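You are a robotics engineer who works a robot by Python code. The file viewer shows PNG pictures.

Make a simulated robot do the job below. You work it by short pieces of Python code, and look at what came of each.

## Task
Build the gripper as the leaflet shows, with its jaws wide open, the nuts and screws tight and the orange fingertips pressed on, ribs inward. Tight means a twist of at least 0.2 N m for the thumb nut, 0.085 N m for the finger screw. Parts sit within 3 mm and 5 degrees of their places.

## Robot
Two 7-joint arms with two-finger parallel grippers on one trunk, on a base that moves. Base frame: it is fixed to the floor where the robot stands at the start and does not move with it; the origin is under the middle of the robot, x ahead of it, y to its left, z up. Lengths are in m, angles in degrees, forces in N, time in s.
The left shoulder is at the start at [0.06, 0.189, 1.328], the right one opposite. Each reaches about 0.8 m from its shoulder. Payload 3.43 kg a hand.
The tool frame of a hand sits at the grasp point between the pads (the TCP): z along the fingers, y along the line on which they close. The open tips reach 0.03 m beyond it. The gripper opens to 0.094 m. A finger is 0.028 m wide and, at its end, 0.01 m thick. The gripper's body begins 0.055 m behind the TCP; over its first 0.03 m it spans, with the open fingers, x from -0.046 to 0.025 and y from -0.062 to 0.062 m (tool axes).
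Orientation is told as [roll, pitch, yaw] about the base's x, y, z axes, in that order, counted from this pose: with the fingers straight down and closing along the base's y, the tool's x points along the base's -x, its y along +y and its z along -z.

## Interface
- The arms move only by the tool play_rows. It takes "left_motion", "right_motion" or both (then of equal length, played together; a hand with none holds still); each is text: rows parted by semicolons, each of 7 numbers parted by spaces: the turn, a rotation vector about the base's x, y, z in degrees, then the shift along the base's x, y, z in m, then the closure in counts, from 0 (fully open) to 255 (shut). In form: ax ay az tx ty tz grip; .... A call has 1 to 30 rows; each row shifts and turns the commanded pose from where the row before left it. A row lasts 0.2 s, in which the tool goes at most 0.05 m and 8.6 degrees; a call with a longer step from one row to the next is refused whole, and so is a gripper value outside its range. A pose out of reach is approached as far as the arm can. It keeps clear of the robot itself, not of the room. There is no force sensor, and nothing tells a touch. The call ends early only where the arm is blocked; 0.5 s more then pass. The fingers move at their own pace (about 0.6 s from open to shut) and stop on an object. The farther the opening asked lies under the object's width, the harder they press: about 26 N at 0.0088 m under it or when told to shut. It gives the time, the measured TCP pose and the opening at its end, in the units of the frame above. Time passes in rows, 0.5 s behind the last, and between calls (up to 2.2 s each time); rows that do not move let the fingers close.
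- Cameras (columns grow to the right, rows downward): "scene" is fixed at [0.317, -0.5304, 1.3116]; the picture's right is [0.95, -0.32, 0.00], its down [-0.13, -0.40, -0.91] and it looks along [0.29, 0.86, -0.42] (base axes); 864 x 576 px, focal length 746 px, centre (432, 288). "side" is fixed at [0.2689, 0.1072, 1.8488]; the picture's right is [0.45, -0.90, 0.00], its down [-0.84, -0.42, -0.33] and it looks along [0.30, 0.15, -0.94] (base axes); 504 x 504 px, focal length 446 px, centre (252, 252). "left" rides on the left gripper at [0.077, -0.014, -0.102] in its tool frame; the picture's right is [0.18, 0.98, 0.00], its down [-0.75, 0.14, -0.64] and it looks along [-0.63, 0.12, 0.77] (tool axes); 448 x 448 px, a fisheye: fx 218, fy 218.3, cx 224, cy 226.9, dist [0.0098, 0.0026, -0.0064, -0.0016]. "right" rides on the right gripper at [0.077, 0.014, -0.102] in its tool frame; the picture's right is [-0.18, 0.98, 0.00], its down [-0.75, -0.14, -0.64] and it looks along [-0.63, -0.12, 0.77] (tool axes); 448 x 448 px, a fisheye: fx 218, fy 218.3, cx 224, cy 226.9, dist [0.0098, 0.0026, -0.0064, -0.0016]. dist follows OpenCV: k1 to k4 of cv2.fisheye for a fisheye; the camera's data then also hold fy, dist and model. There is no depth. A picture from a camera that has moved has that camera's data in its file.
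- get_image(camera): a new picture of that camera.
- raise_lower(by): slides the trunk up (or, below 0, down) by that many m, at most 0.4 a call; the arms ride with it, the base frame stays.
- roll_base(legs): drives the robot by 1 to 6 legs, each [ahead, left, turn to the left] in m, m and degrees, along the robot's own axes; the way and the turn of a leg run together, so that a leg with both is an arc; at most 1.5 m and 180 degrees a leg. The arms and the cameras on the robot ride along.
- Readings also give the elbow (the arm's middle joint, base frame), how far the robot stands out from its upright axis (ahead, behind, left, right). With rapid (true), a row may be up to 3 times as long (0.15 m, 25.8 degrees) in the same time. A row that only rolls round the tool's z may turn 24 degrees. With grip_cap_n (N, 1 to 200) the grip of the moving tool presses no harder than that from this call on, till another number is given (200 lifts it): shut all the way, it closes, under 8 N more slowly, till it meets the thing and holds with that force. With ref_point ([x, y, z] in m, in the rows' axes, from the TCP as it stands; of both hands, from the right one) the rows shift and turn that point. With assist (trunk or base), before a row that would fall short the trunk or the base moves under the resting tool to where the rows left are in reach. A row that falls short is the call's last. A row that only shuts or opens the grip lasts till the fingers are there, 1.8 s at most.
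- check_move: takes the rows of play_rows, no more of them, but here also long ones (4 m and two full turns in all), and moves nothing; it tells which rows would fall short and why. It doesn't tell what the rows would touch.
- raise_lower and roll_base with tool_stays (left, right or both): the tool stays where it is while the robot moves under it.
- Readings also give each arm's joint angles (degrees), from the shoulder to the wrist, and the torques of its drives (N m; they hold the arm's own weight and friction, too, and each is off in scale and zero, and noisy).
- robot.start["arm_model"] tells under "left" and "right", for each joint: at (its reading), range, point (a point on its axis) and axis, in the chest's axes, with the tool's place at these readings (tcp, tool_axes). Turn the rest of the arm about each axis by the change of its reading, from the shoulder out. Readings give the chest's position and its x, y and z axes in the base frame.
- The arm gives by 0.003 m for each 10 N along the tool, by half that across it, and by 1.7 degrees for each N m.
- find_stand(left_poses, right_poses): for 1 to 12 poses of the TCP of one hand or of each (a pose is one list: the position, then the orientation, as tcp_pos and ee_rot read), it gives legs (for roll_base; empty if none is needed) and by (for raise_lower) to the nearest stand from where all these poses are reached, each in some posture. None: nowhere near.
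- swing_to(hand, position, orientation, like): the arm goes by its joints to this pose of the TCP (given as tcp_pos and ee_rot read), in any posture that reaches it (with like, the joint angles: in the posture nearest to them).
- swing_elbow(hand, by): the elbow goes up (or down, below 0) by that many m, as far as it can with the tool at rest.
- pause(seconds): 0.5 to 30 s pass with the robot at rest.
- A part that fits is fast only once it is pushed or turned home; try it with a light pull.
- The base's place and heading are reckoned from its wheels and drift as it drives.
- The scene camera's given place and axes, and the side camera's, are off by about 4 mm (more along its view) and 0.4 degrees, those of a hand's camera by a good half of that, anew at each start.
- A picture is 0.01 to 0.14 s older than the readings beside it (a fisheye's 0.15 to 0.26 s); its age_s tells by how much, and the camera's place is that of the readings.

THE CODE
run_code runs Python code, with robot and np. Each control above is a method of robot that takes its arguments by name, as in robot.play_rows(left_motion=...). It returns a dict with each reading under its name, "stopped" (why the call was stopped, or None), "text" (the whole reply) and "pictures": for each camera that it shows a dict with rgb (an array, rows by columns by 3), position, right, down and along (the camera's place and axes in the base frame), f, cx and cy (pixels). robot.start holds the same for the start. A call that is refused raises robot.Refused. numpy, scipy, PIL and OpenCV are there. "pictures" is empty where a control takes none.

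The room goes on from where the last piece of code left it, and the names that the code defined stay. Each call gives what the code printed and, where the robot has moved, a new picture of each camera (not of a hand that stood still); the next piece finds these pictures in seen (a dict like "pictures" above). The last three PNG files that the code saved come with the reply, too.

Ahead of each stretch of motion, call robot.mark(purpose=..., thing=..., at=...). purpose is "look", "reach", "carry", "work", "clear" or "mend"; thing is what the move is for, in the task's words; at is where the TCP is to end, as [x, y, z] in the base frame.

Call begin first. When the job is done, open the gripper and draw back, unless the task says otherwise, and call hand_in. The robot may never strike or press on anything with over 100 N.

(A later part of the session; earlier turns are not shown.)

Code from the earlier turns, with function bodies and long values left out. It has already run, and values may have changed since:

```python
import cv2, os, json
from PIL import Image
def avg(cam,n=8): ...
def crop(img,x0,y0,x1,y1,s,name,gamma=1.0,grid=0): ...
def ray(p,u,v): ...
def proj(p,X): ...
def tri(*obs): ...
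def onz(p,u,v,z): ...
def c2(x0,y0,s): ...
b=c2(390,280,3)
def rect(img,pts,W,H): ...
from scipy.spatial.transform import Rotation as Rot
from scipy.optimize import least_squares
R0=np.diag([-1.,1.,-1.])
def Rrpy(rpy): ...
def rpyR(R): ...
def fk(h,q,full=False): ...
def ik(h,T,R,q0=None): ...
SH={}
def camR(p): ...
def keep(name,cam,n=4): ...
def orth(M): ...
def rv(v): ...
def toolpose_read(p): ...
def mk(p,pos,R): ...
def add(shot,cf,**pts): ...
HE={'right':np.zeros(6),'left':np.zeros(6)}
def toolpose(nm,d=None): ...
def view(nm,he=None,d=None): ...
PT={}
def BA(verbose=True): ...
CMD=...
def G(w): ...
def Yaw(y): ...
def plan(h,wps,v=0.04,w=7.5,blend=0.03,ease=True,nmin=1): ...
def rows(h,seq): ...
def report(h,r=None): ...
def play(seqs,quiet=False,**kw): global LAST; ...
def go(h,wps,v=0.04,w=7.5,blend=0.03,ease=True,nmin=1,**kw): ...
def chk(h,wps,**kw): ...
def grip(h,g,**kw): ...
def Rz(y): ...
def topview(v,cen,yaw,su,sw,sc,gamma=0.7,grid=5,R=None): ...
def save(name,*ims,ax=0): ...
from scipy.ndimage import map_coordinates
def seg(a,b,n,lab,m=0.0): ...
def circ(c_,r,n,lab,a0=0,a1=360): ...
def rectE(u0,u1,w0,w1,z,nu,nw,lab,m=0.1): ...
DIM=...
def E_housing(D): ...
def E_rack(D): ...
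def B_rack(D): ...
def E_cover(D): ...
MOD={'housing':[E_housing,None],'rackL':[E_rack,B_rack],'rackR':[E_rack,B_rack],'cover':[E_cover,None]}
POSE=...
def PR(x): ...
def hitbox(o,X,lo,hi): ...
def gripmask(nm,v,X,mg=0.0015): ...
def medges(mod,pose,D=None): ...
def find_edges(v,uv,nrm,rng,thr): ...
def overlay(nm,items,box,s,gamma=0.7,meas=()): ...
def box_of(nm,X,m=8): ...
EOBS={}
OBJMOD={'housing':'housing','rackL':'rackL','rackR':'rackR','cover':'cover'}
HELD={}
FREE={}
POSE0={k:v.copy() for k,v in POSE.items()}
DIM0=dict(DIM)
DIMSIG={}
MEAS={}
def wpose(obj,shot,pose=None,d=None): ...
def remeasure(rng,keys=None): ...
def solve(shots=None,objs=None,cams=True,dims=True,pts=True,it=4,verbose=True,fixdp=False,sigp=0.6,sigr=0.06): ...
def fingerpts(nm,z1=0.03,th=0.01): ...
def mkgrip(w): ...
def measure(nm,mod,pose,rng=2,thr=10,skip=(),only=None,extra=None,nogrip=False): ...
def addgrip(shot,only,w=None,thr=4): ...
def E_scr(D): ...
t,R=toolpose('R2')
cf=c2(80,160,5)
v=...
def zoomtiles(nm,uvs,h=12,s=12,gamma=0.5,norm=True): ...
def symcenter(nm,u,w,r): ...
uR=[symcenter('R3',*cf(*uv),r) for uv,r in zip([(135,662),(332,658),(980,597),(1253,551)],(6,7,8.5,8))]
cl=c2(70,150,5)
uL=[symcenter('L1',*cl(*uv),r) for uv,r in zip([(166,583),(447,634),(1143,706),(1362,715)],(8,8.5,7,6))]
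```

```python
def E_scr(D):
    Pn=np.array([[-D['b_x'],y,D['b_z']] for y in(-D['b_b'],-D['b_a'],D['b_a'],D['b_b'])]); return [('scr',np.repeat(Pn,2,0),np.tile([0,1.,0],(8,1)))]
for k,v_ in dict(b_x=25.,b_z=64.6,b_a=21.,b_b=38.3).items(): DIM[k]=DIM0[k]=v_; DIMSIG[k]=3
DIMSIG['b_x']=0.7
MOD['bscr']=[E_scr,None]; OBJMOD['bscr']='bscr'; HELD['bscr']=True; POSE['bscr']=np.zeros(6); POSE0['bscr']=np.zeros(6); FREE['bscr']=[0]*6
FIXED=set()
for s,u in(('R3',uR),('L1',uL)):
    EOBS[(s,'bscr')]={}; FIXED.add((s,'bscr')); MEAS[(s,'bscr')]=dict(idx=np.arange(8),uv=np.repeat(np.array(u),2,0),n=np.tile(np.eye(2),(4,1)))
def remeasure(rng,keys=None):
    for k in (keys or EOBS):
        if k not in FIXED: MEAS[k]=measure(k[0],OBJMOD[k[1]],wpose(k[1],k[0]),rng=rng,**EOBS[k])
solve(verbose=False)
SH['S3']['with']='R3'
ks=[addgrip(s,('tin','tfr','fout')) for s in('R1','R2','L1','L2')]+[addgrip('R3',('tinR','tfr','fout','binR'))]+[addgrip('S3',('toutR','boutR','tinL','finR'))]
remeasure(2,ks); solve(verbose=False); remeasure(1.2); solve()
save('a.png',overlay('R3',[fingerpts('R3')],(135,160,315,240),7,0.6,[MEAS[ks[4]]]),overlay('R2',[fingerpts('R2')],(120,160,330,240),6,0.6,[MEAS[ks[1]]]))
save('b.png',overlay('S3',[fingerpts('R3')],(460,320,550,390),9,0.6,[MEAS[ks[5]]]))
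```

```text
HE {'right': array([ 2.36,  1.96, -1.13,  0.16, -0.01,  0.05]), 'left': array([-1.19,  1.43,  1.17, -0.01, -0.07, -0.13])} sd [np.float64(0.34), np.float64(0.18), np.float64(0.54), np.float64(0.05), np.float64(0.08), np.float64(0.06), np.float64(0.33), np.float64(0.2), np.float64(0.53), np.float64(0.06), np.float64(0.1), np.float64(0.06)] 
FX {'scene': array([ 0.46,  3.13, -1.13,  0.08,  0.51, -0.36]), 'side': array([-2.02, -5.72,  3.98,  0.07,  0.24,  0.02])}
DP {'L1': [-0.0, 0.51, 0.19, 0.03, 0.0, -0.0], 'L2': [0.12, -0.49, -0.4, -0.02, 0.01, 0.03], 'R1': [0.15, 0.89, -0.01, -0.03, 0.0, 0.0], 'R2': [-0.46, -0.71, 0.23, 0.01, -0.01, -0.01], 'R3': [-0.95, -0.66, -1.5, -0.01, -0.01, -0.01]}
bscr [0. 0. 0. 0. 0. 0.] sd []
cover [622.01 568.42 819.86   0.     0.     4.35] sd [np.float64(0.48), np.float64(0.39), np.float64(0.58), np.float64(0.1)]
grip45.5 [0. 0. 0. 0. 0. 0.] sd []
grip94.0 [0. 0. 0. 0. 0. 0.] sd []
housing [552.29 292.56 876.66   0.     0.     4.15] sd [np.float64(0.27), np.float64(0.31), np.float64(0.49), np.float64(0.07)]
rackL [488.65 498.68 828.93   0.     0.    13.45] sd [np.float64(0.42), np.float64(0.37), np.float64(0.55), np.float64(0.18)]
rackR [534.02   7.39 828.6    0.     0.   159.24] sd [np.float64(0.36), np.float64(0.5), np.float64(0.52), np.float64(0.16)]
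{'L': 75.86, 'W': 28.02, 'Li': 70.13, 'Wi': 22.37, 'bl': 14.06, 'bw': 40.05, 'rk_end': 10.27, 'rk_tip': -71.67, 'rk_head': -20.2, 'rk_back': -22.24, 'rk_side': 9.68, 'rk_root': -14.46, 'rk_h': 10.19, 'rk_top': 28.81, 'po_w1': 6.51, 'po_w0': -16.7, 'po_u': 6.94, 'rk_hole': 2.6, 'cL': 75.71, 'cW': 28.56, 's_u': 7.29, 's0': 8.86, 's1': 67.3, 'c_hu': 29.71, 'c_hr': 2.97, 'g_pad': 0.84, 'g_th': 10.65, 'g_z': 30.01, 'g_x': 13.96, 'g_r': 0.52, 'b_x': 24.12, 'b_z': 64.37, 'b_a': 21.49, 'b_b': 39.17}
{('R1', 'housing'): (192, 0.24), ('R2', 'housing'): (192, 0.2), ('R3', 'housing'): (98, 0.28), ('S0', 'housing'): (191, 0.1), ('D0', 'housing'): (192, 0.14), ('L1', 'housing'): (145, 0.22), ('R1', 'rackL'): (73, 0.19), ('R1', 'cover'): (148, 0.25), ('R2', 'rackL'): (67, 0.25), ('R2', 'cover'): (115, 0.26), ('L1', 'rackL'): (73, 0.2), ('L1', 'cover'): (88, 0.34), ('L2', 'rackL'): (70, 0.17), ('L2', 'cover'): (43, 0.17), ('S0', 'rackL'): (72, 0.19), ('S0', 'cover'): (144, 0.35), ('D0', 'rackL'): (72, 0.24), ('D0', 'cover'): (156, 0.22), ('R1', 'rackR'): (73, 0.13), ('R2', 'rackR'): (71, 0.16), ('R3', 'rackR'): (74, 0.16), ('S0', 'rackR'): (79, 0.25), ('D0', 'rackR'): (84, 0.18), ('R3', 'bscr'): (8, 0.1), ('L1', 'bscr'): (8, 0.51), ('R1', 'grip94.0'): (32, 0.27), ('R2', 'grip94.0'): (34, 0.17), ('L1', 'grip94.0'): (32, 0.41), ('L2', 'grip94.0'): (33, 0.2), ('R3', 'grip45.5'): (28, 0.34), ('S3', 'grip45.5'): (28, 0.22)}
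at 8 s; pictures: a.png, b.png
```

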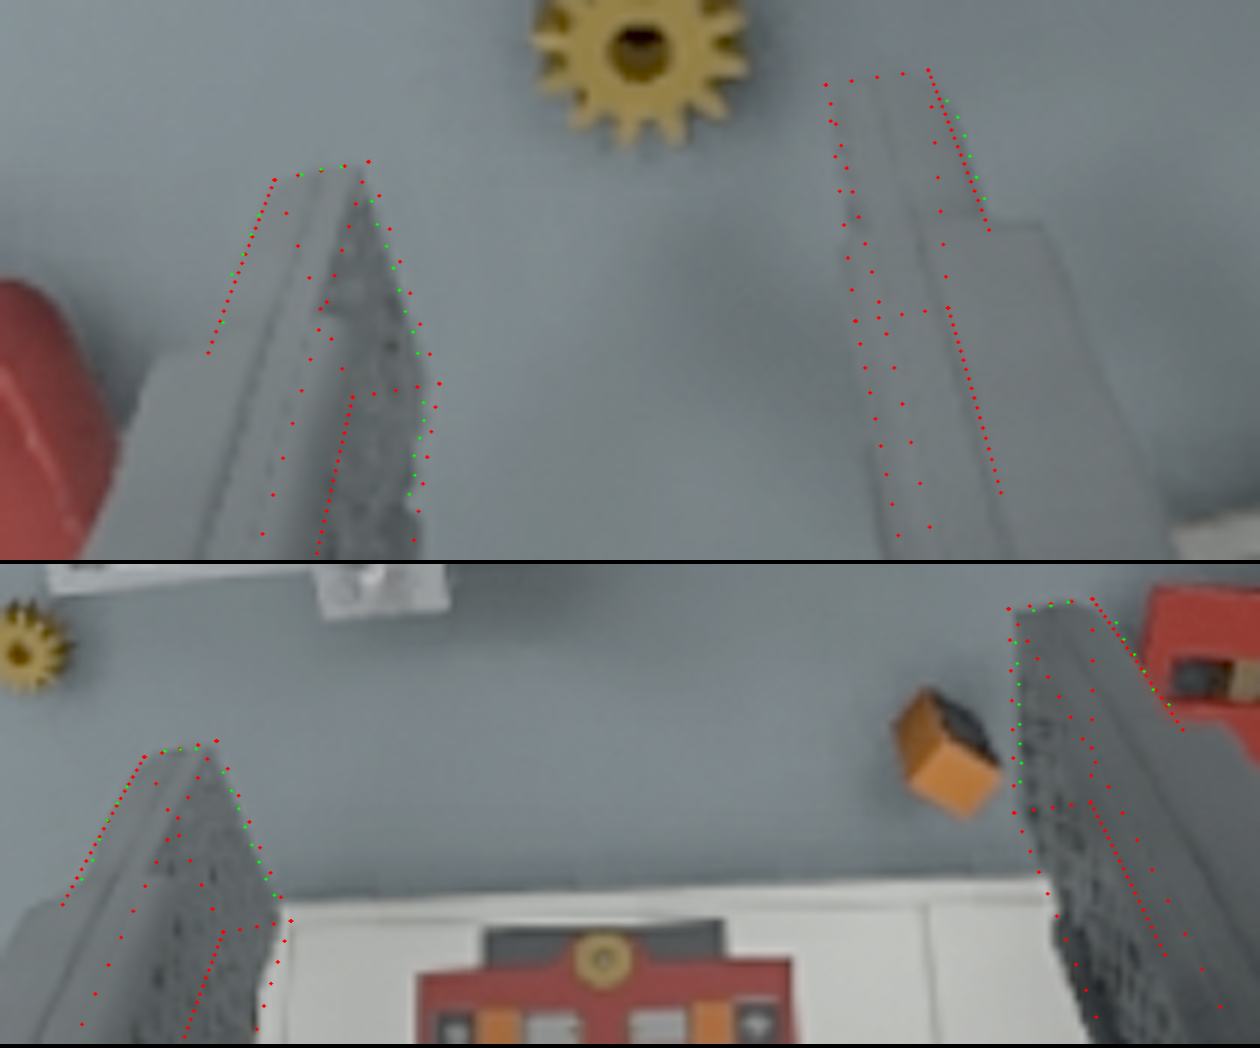

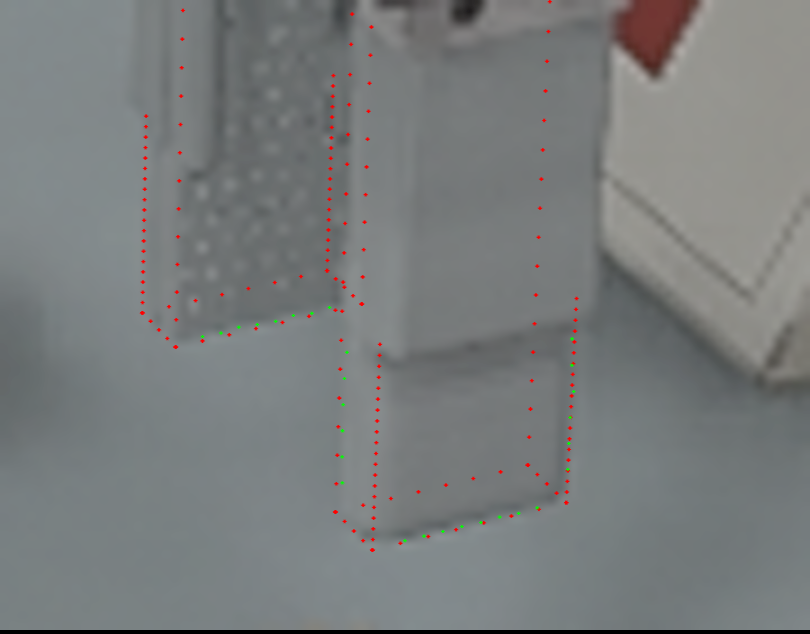

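```python
def vlen(nm,X,uv):
    """how far straight below X (mm) the pixel lies"""
    v=view(nm); s=least_squares(lambda d:proj(v,np.array(X)-[0,0,d[0]*1e-3])-uv,[5.]); return s.x[0].round(2),s.fun.round(2)
def W_(obj,l): return (PR(POSE[obj])@np.array(l,float)+POSE[obj][:3])*1e-3
cb=c2(20,80,12)
print(vlen('R3',W_('rackR',[DIM['rk_side'],DIM['rk_head'],DIM['rk_h']-DIM['rk_top']]),cb(552,185)))
print(vlen('R3',W_('rackR',[DIM['rk_back'],DIM['rk_tip'],DIM['rk_h']-DIM['rk_top']]),cb(1060,595)))
print(vlen('S0',W_('rackR',[DIM['rk_back'],DIM['rk_end'],DIM['rk_h']-DIM['rk_top']]),b(308,713)),vlen('S0',W_('rackR',[DIM['rk_side'],DIM['rk_end'],DIM['rk_h']-DIM['rk_top']]),b(213,711)))
print(PT['pinion'])
def E_pin(D):
    E=[circ([0,0,0],D['pin_b'],16,'bore')]
    for k in range(12):
        Rk=Rz(30*k)
        for s in(-1,1): E.append(seg(Rk@[10.5,s*D['pin_w0'],0],Rk@[13.3,s*D['pin_w1'],0],2,'fl%02d'%k))
    return E
for k,v_ in dict(pin_w0=1.6,pin_w1=0.8).items(): DIM[k]=DIM0[k]=v_
def newobj(o,mod,pose,free=None,held=False):
    OBJMOD[o]=mod; POSE[o]=np.array(pose,float); POSE0[o]=POSE[o].copy(); FREE[o]=free or [9,9,9,0,0,9]
    if held: HELD[o]=True
MOD['pinion']=[E_pin,None]
save('a.png',topview('R3',PT['pinion'],0,(-20,20),(-20,20),20),topview('S3',PT['pinion'],0,(-20,20),(-20,20),20),ax=1)
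```

```text
(np.float64(9.56), array([-0.09, -0.3 ]))
(np.float64(9.39), array([0.01, 0.01]))
(np.float64(10.77), array([0.09, 0.  ])) (np.float64(10.6), array([-0.98, -0.01]))
[0.6325 0.1709 0.8098]
at 8 s; pictures: a.png
```

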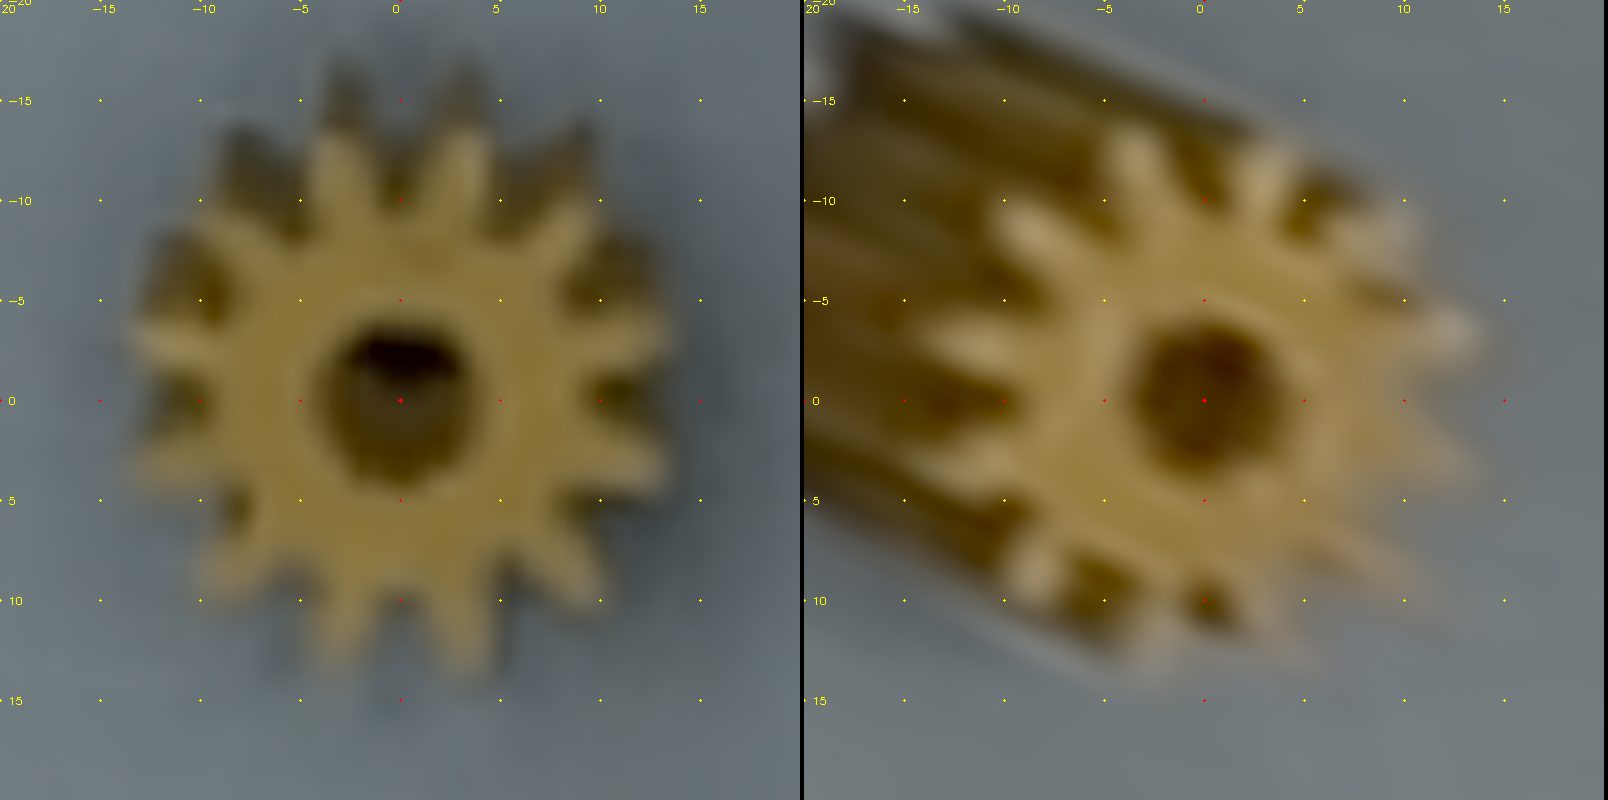

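```python
newobj('pinion','pinion',np.r_[PT['pinion']*1e3,0,0,15.]); DIM['pin_b']=DIM0['pin_b']=3.9
EOBS[('R3','pinion')]={}; EOBS[('S0','pinion')]=dict(only=('bore',)); remeasure(1.2,[('R3','pinion'),('S0','pinion')]); solve(verbose=False); print(POSE['pinion'],DIM['pin_b'])
def offs(nm):
    h=SH[nm]['cam']; t,R=toolpose(nm); p,Rc=SH[nm]['cmd'][h]
    return t-p, R@Rc.T
def showoffs(*nms):
    for nm in nms: o,Rr=offs(nm); print(nm,'seen-cmd mm',(o*1e3).round(2),Rot.from_matrix(Rr).as_rotvec(degrees=True).round(2))
showoffs('R2','R3')
OFF={'right':offs('R3'),'left':offs('L2')}
def C(h,p,R): return np.array(p,float)-OFF[h][0], OFF[h][1].T@R
p,R=C('right',[POSE['pinion'][0]*1e-3,POSE['pinion'][1]*1e-3,0.833],Yaw(POSE['pinion'][5]-15))
robot.mark(purpose='reach',thing='pinion',at=p.tolist())
go('right',[(p,R,G(0.040))],v=0.025)
keep('R4','right'); keep('S4','scene')
grip('right',255)
keep('R5','right')
crop(SH['R4']['rgb'],160,150,300,260,7,'a.png',0.7,20);crop(SH['R5']['rgb'],160,150,300,260,7,'b.png',0.7,20); crop(SH['S4']['rgb'],460,350,540,430,10,'c.png',0.7,10)
```

```text
[632.4546 170.8575 809.7787   0.       0.      15.4005] 4.000942171018543
R2 seen-cmd mm [-0.2  -0.13  0.17] [ 0.   -0.03 -0.  ]
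R3 seen-cmd mm [-0.9  -1.43 -0.34] [-0.09  0.09  0.09]
right t 9.7 cmd [0.6334 0.1723 0.8333] [ 0.09 -0.09  0.31] | read-cmd mm [-0.1  0.  -0. ] fk-cmd [-0.8 -2.   0.3] rot [-0.09  0.19 -0.11] open 0.0408 
   q [-1.1, 46.7, 31.9, 98.4, -1.1, 3.1, 14.3] tq [1.02, -11.98, -5.29, -1.9, 0.03, -0.17, -0.08] chest [0.2176, 0.2681, 1.2005] stopped None
right t 10.8 cmd [0.6334 0.1723 0.8333] [ 0.09 -0.09  0.31] | read-cmd mm [0.2 0.  0.7] fk-cmd [ 0.2 -1.3  1.2] rot [-0.09  0.19 -0.11] open 0.0 
   q [-1.2, 46.6, 31.8, 98.4, -1.3, 3.2, 14.6] tq [0.66, -12.01, -5.49, -2.02, -0.05, -0.05, -0.04] chest [0.2176, 0.268, 1.2005] stopped None
at 11 s; pictures: scene, right, side, a.png, b.png, c.png
```

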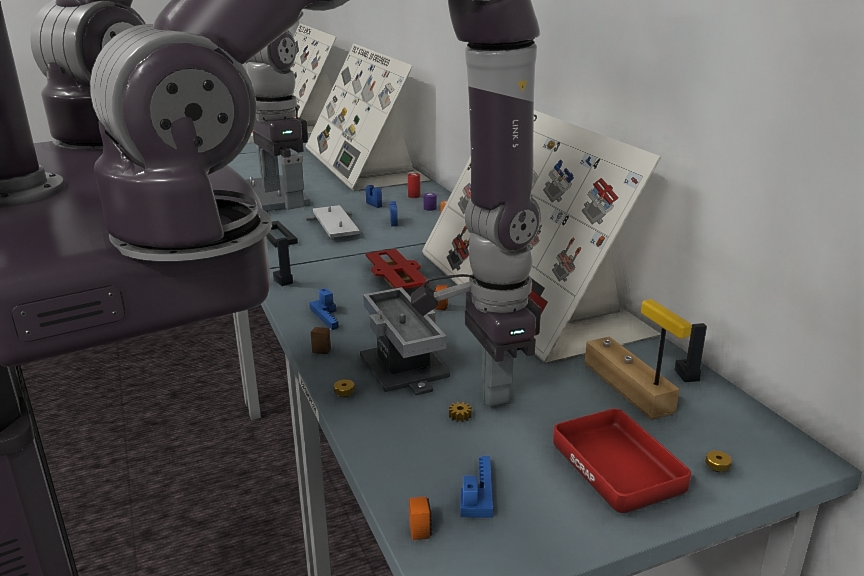

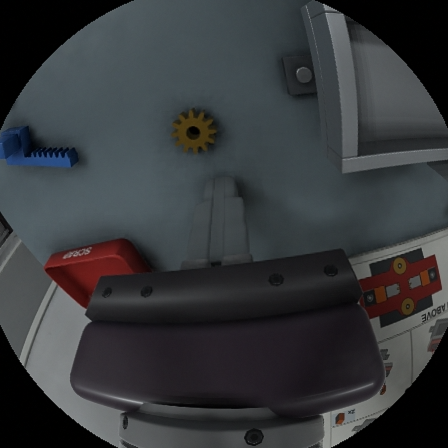

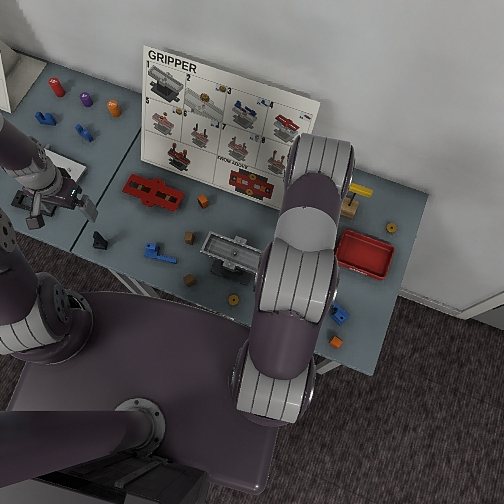

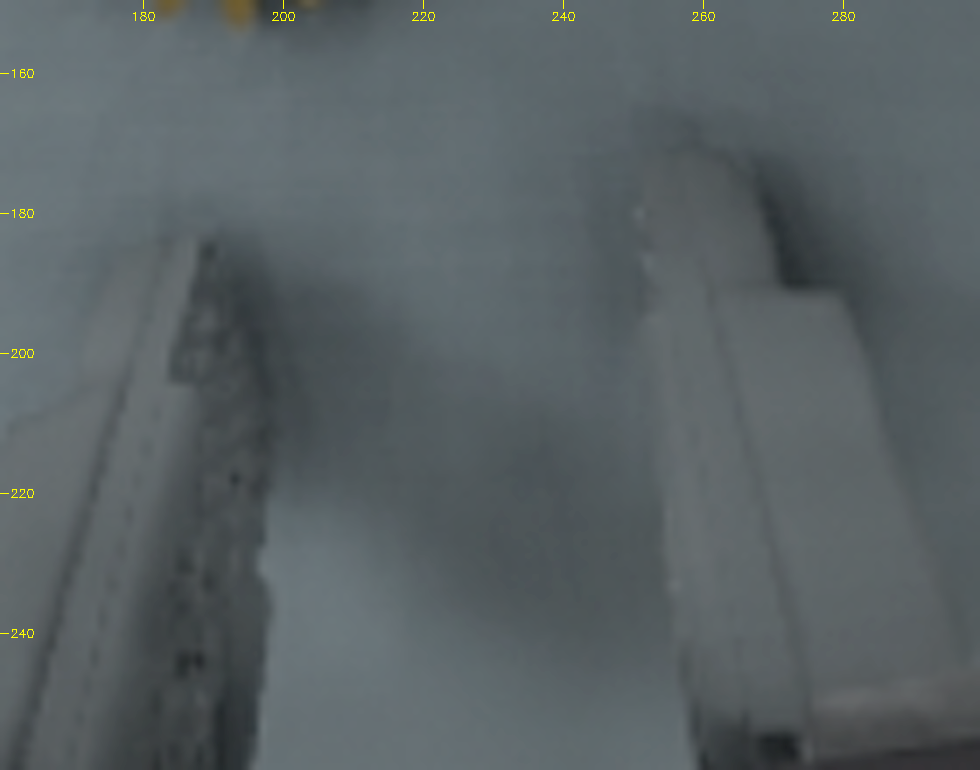

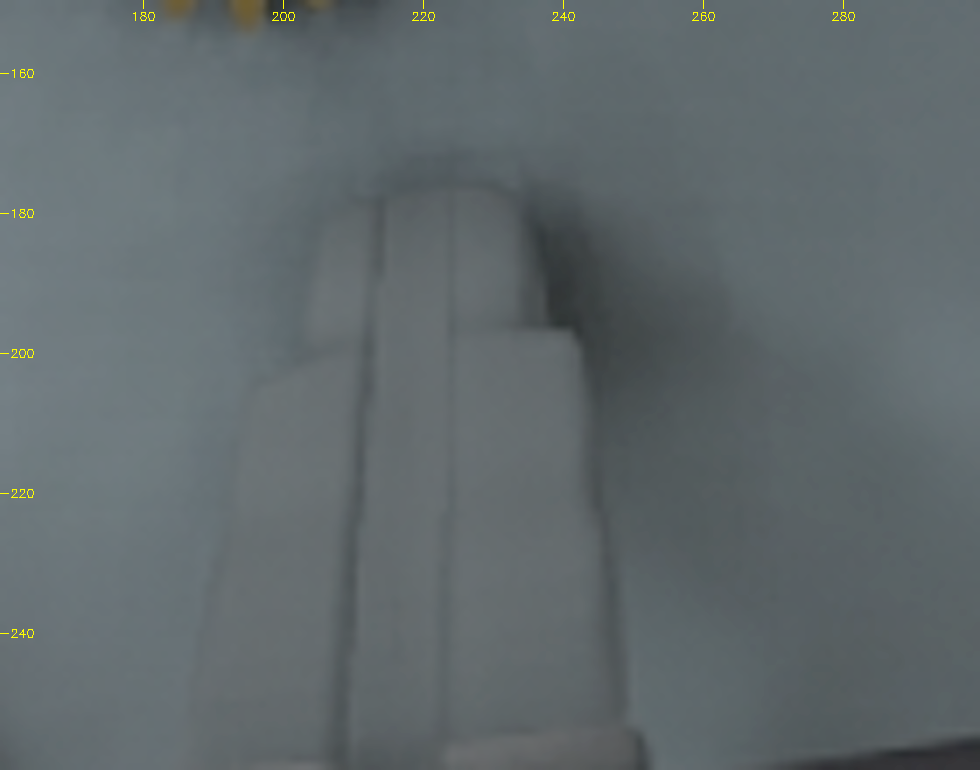

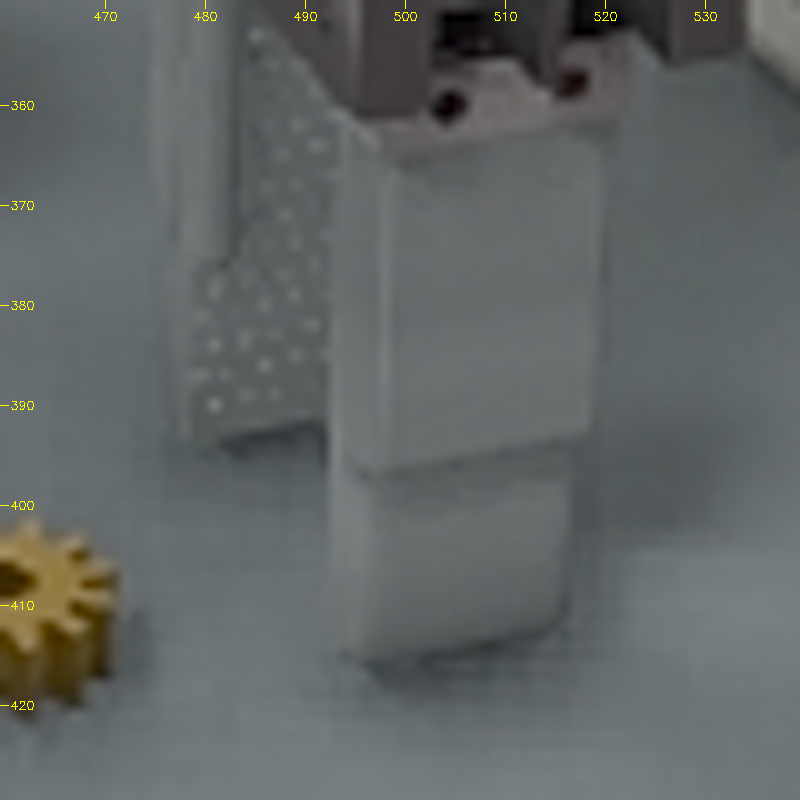

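```python
keep('S5','scene'); keep('D5','side')
for s in('R4','R5'): EOBS[(s,'housing')]={}; EOBS[(s,'rackR')]={}
ks=[(s,o) for s in('R4','R5') for o in('housing','rackR')]
for rg in(3,1.5,1.2): remeasure(rg,ks); solve(shots=['R4','R5'],objs=[],cams=False,dims=False,verbose=rg<1.3)
X=onz(view('R5'),193.3,132.5,0.8098); print(X, onz(view('S5'),460,407.5,0.8098))
save('a.png',topview('R5',X,0,(-20,20),(-20,20),20),topview('S5',X,0,(-20,20),(-20,20),20),ax=1)
d=np.abs(SH['S5']['f32']/SH['S5']['f32'][450:560,560:800].mean()-SH['S2']['f32']/SH['S2']['f32'][450:560,560:800].mean()).mean(-1)
Image.fromarray(np.clip(d*600,0,255).astype(np.uint8)).save('b.png')
showoffs('R3','R4','R5')
```

```text
DP {'R4': [-1.58, 0.51, 0.21, -0.03, -0.02, 0.03], 'R5': [-2.18, -0.2, -0.27, -0.01, 0.0, -0.02]}
{('R4', 'housing'): (48, 0.3), ('R4', 'rackR'): (41, 0.22), ('R5', 'housing'): (1, 0.52), ('R5', 'rackR'): (41, 0.24)}
[0.5827 0.1631 0.8098] [0.5826 0.1618 0.8098]
R3 seen-cmd mm [-0.9  -1.43 -0.34] [-0.09  0.09  0.09]
R4 seen-cmd mm [-1.79 -0.89  0.1 ] [-0.17  0.18 -0.1 ]
R5 seen-cmd mm [-1.46 -0.61  0.43] [-0.15  0.14 -0.17]
at 11 s; pictures: a.png, b.png
```

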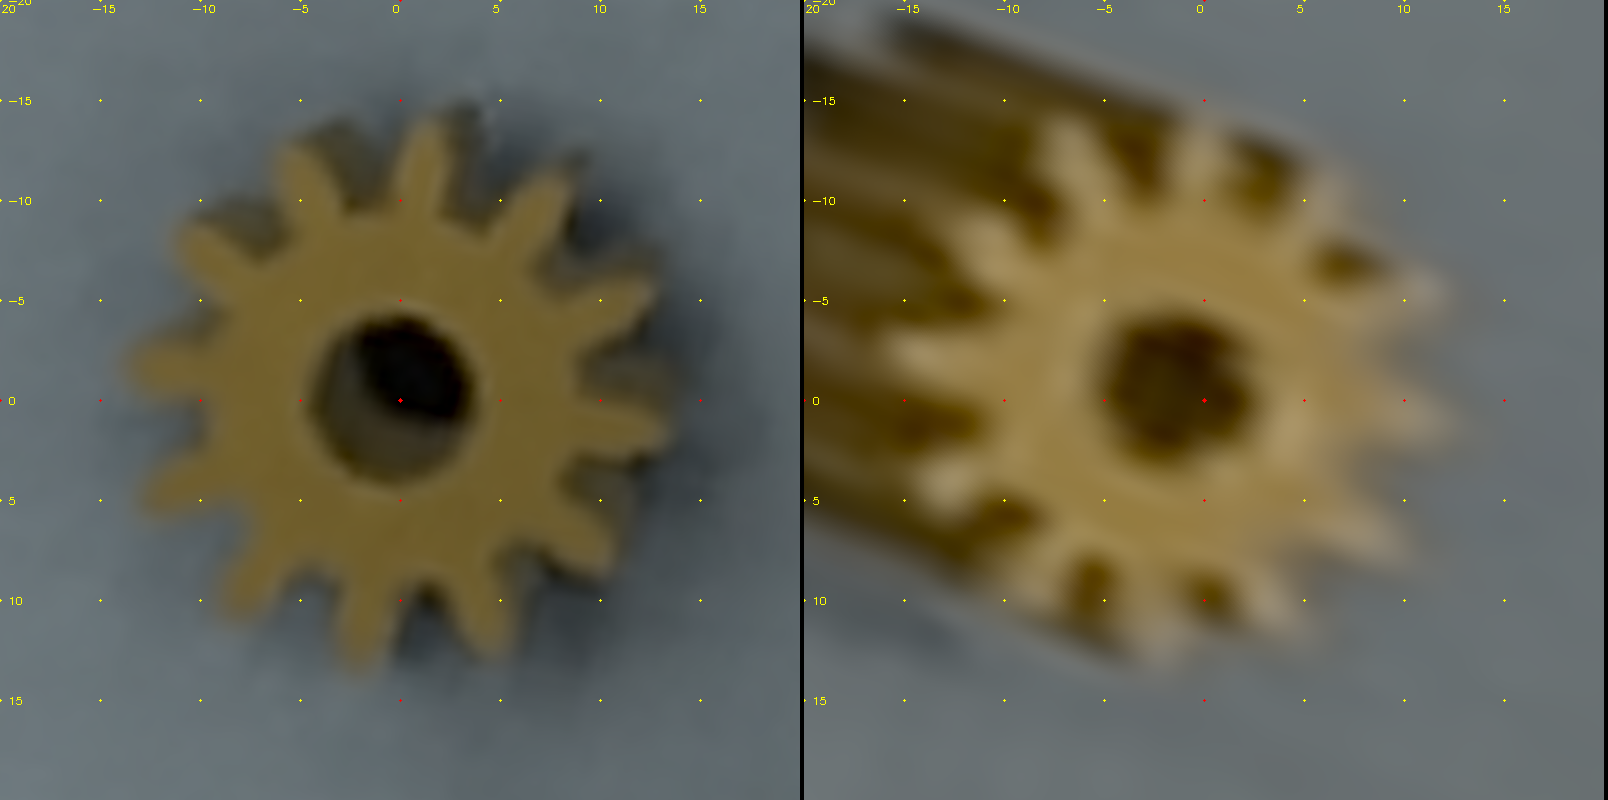

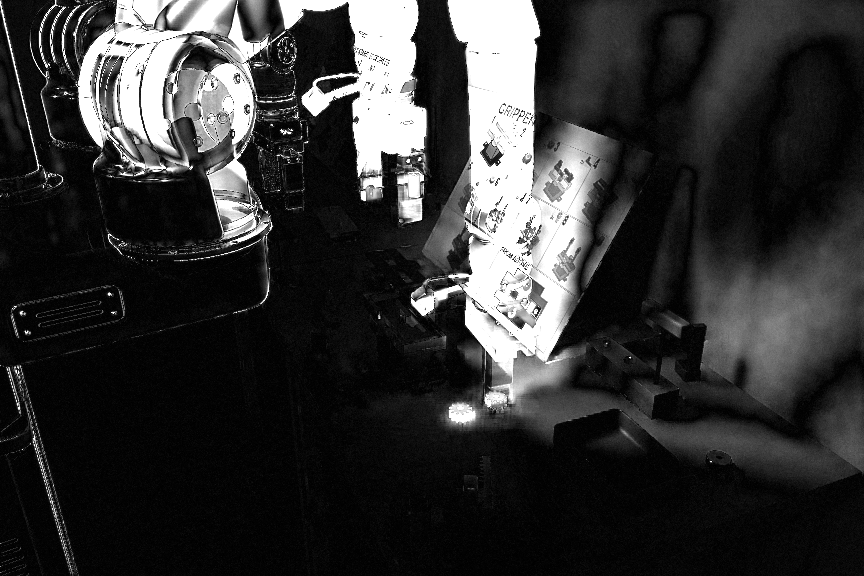

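```python
newobj('pinion2','pinion',[582.6,162.7,809.8,0,0,-7.6]); FREE['pinion2']=[9,9,0.3,0,0,9]
for s in('R4','R5'): EOBS[(s,'pinion2')]={}
EOBS[('S5','pinion2')]=dict(only=('bore',))
ks=[(s,o) for s in('R4','R5') for o in('housing','rackR','pinion2')]+[('S5','pinion2')]
for rg in(3,1.5,1.2): remeasure(rg,ks); solve(shots=['R4','R5','S5'],objs=['pinion2'],cams=False,dims=False,verbose=rg<1.3)
showoffs('R4','R5')
OFF['right']=offs('R4')
p,R=C('right',[POSE['pinion2'][0]*1e-3,POSE['pinion2'][1]*1e-3,0.833],Yaw(POSE['pinion2'][5]+15))
robot.mark(purpose='mend',thing='pinion',at=p.tolist())
p0=CMD['right'][0]
s=plan('right',[(p0+[-0.004,0,0.022],None,G(0.044)),(p+[0.004,0,0.022],R),(p,R)],v=0.02,blend=0.012)
s=[(a_,b_,G(0.044)) for a_,b_,_ in s]
play({'right':s})
keep('R6','right'); keep('S6','scene')
crop(SH['R6']['rgb'],160,150,300,260,7,'a.png',0.7,20)
save('b.png',overlay('R5',[('housing',POSE['housing'])],(270,0,448,190),5,meas=[MEAS[('R5','housing')]]))
```

```text
DP {'R4': [-1.53, 0.53, 0.17, -0.04, -0.03, 0.03], 'R5': [-2.59, -1.31, -0.87, -0.03, -0.02, 0.05]}
pinion2 [582.12 161.68 809.82   0.     0.    -7.32] sd [np.float64(0.08), np.float64(0.08), np.float64(0.17), np.float64(0.16)]
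{('R4', 'housing'): (48, 0.29), ('R4', 'rackR'): (41, 0.21), ('R5', 'housing'): (48, 0.3), ('R5', 'rackR'): (41, 0.15), ('R4', 'pinion2'): (64, 0.23), ('R5', 'pinion2'): (64, 0.17), ('S5', 'pinion2'): (16, 0.16)}
R4 seen-cmd mm [-1.74 -0.87  0.06] [-0.18  0.17 -0.1 ]
R5 seen-cmd mm [-1.87 -1.73 -0.17] [-0.17  0.12 -0.1 ]
right t 12.6 cmd [0.5839 0.1625 0.8329] [ 0.16 -0.19  7.78] | read-cmd mm [ 0.7 -0.   0.1] fk-cmd [-1.6 -1.1  1.5] rot [-0.25 -0.04 -0.28] open 0.0441 
   q [-1.7, 42.4, 37.1, 106.5, 0.5, -6.2, 5.9] tq [1.09, -10.72, -4.47, -1.02, -0.1, -0.18, -0.02] chest [0.2167, 0.268, 1.1998] stopped None
at 13 s; pictures: scene, right, side, a.png, b.png
```

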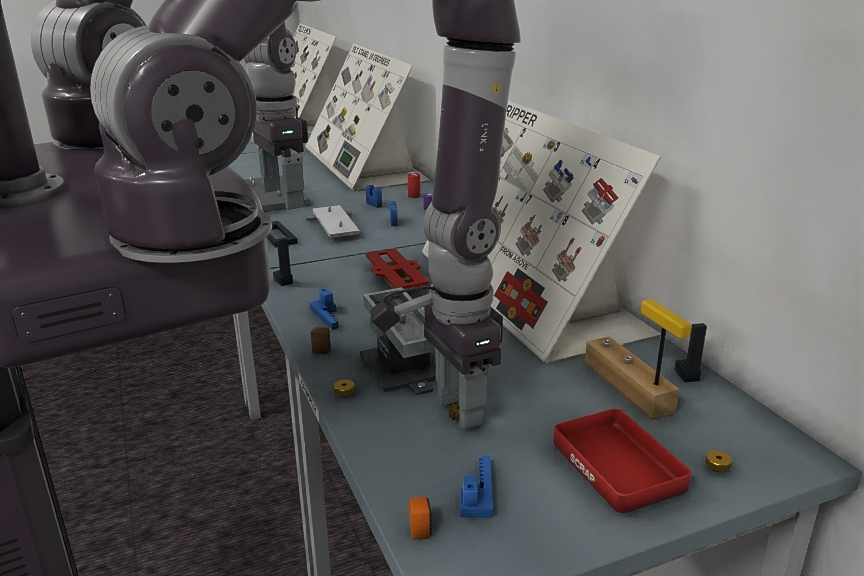

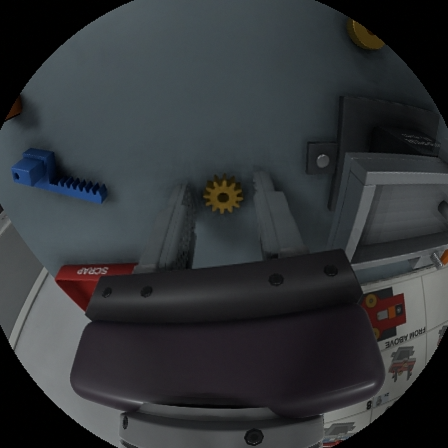

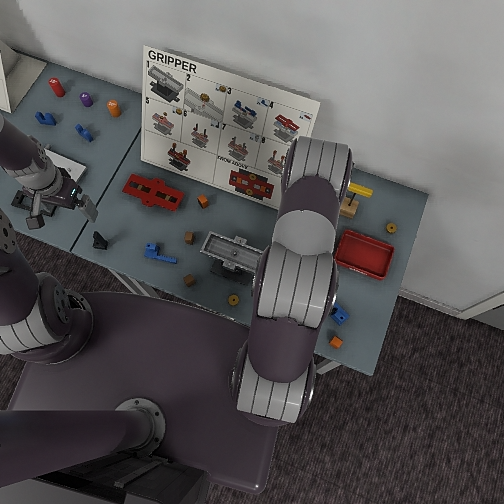

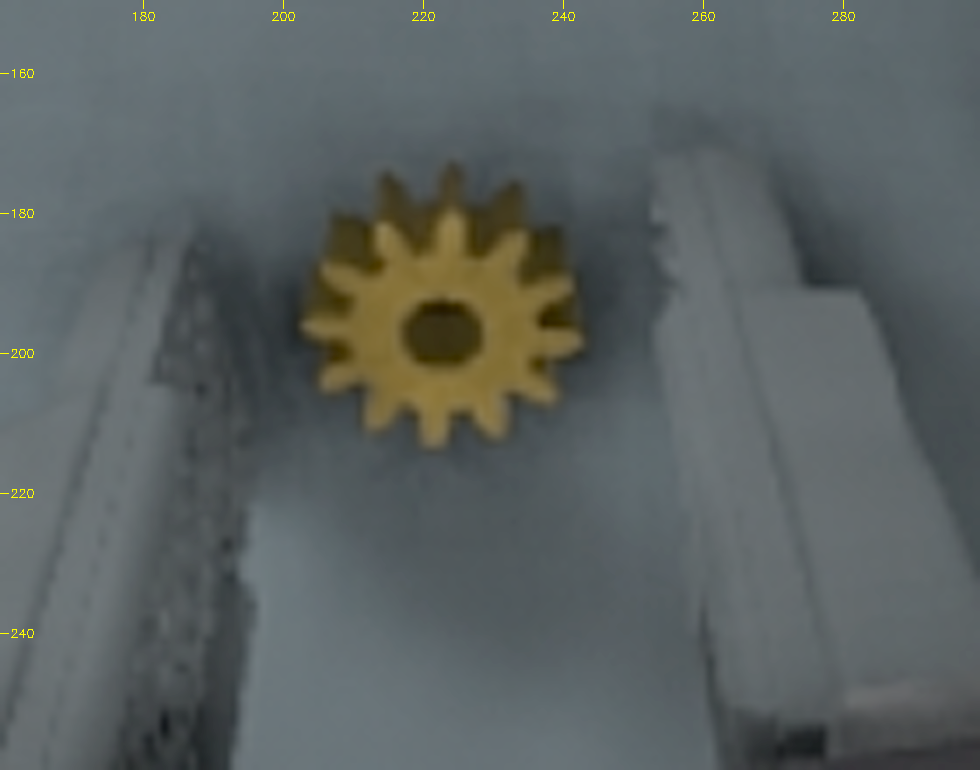

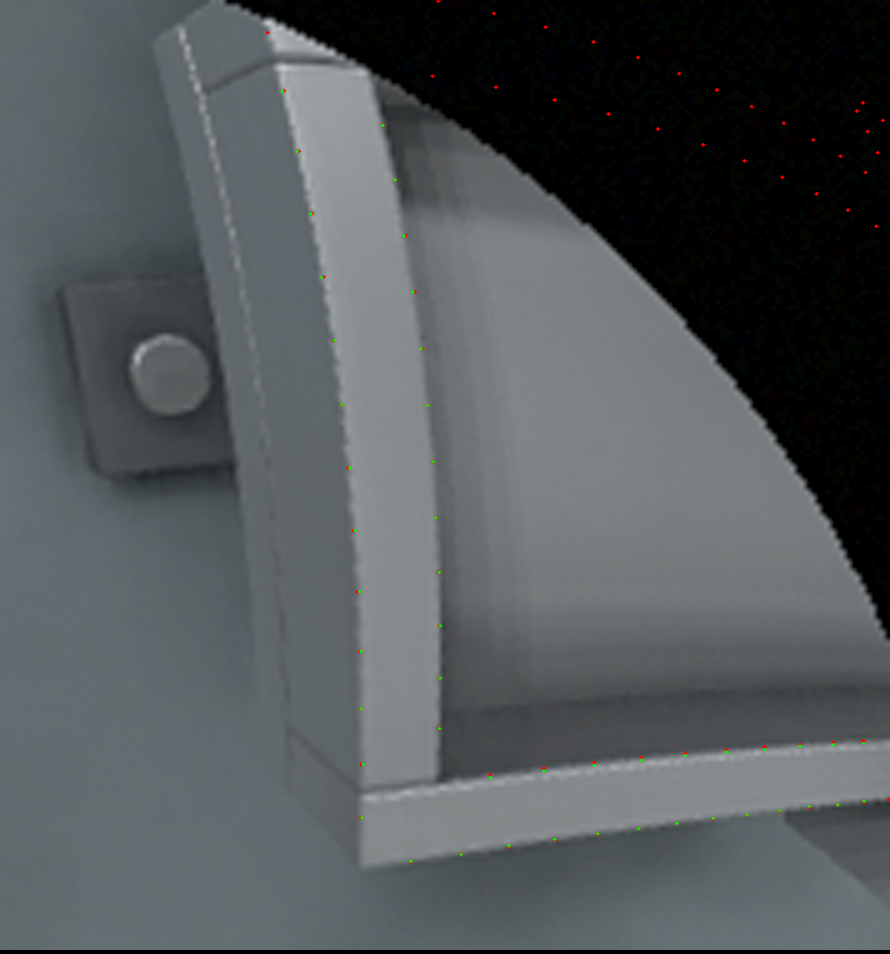

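```python
robot.mark(purpose='reach',thing='pinion',at=CMD['right'][0].tolist())
grip('right',255)
keep('R7','right'); keep('S7','scene')
def fitshot(nm,objs,free=(),rngs=(3,1.5,1.2),opts=None,extra_shots=(),**kw):
    ks=[]
    for o in objs: EOBS[(nm,o)]=(opts or {}).get(o,EOBS.get((nm,o),{})); ks.append((nm,o))
    for rg in rngs: remeasure(rg,ks); solve(shots=[nm,*extra_shots],objs=list(free),cams=False,dims=kw.get('dims',False),pts=False,verbose=rg==rngs[-1],it=3)
    if SH[nm]['cam'] in HE: showoffs(nm)
def toheld(shot,pose):
    t,R=toolpose(shot); R=R@R0
    return np.r_[R.T@(pose[:3]-t*1e3),Rot.from_matrix(R.T@PR(pose)).as_euler('xyz',degrees=True)]
fitshot('R6',['housing','rackR','pinion2'])
newobj('pinion3','pinion',POSE['pinion2'],[9,9,0.1,0,0,9])
fitshot('R7',['housing','rackR','pinion3'],['pinion3'])
print(toheld('R7',POSE['pinion3']))
save('a.png',overlay('R7',[('pinion',POSE['pinion3'])],(180,160,270,230),12,meas=[MEAS[('R7','pinion3')]]))
```

```text
right t 13.1 cmd [0.5839 0.1625 0.8329] [ 0.16 -0.19  7.78] | read-cmd mm [ 0.4 -0.4  0.6] fk-cmd [-1.2 -1.7  2.3] rot [-0.27  0.06  0.12] open 0.0256 
   q [-1.6, 42.3, 37.0, 106.6, 0.8, -6.1, 5.3] tq [0.66, -11.27, -4.6, -0.83, 0.06, -0.12, -0.09] chest [0.2166, 0.2679, 1.1998] stopped None
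DP {'R6': [-0.95, -0.59, 0.87, -0.0, -0.04, 0.0]}
{('R6', 'housing'): (57, 0.16), ('R6', 'rackR'): (73, 0.22), ('R6', 'pinion2'): (64, 0.18)}
R6 seen-cmd mm [-1.16 -0.75  1.36] [-0.24 -0.08 -0.24]
DP {'R7': [-0.53, -0.6, -0.87, -0.04, -0.07, 0.14]}
pinion3 [582.53 160.91 809.82   0.     0.    -7.31] sd [np.float64(0.13), np.float64(0.1), np.float64(0.1), np.float64(0.31)]
{('R7', 'housing'): (53, 0.15), ('R7', 'rackR'): (73, 0.24), ('R7', 'pinion3'): (52, 0.14)}
R7 seen-cmd mm [-0.85 -1.36  0.33] [-0.27 -0.06  0.18]
[ -0.6035  -0.1665 -23.4416   0.0599   0.2414 -15.273 ]
at 13 s; pictures: scene, right, side, a.png
```

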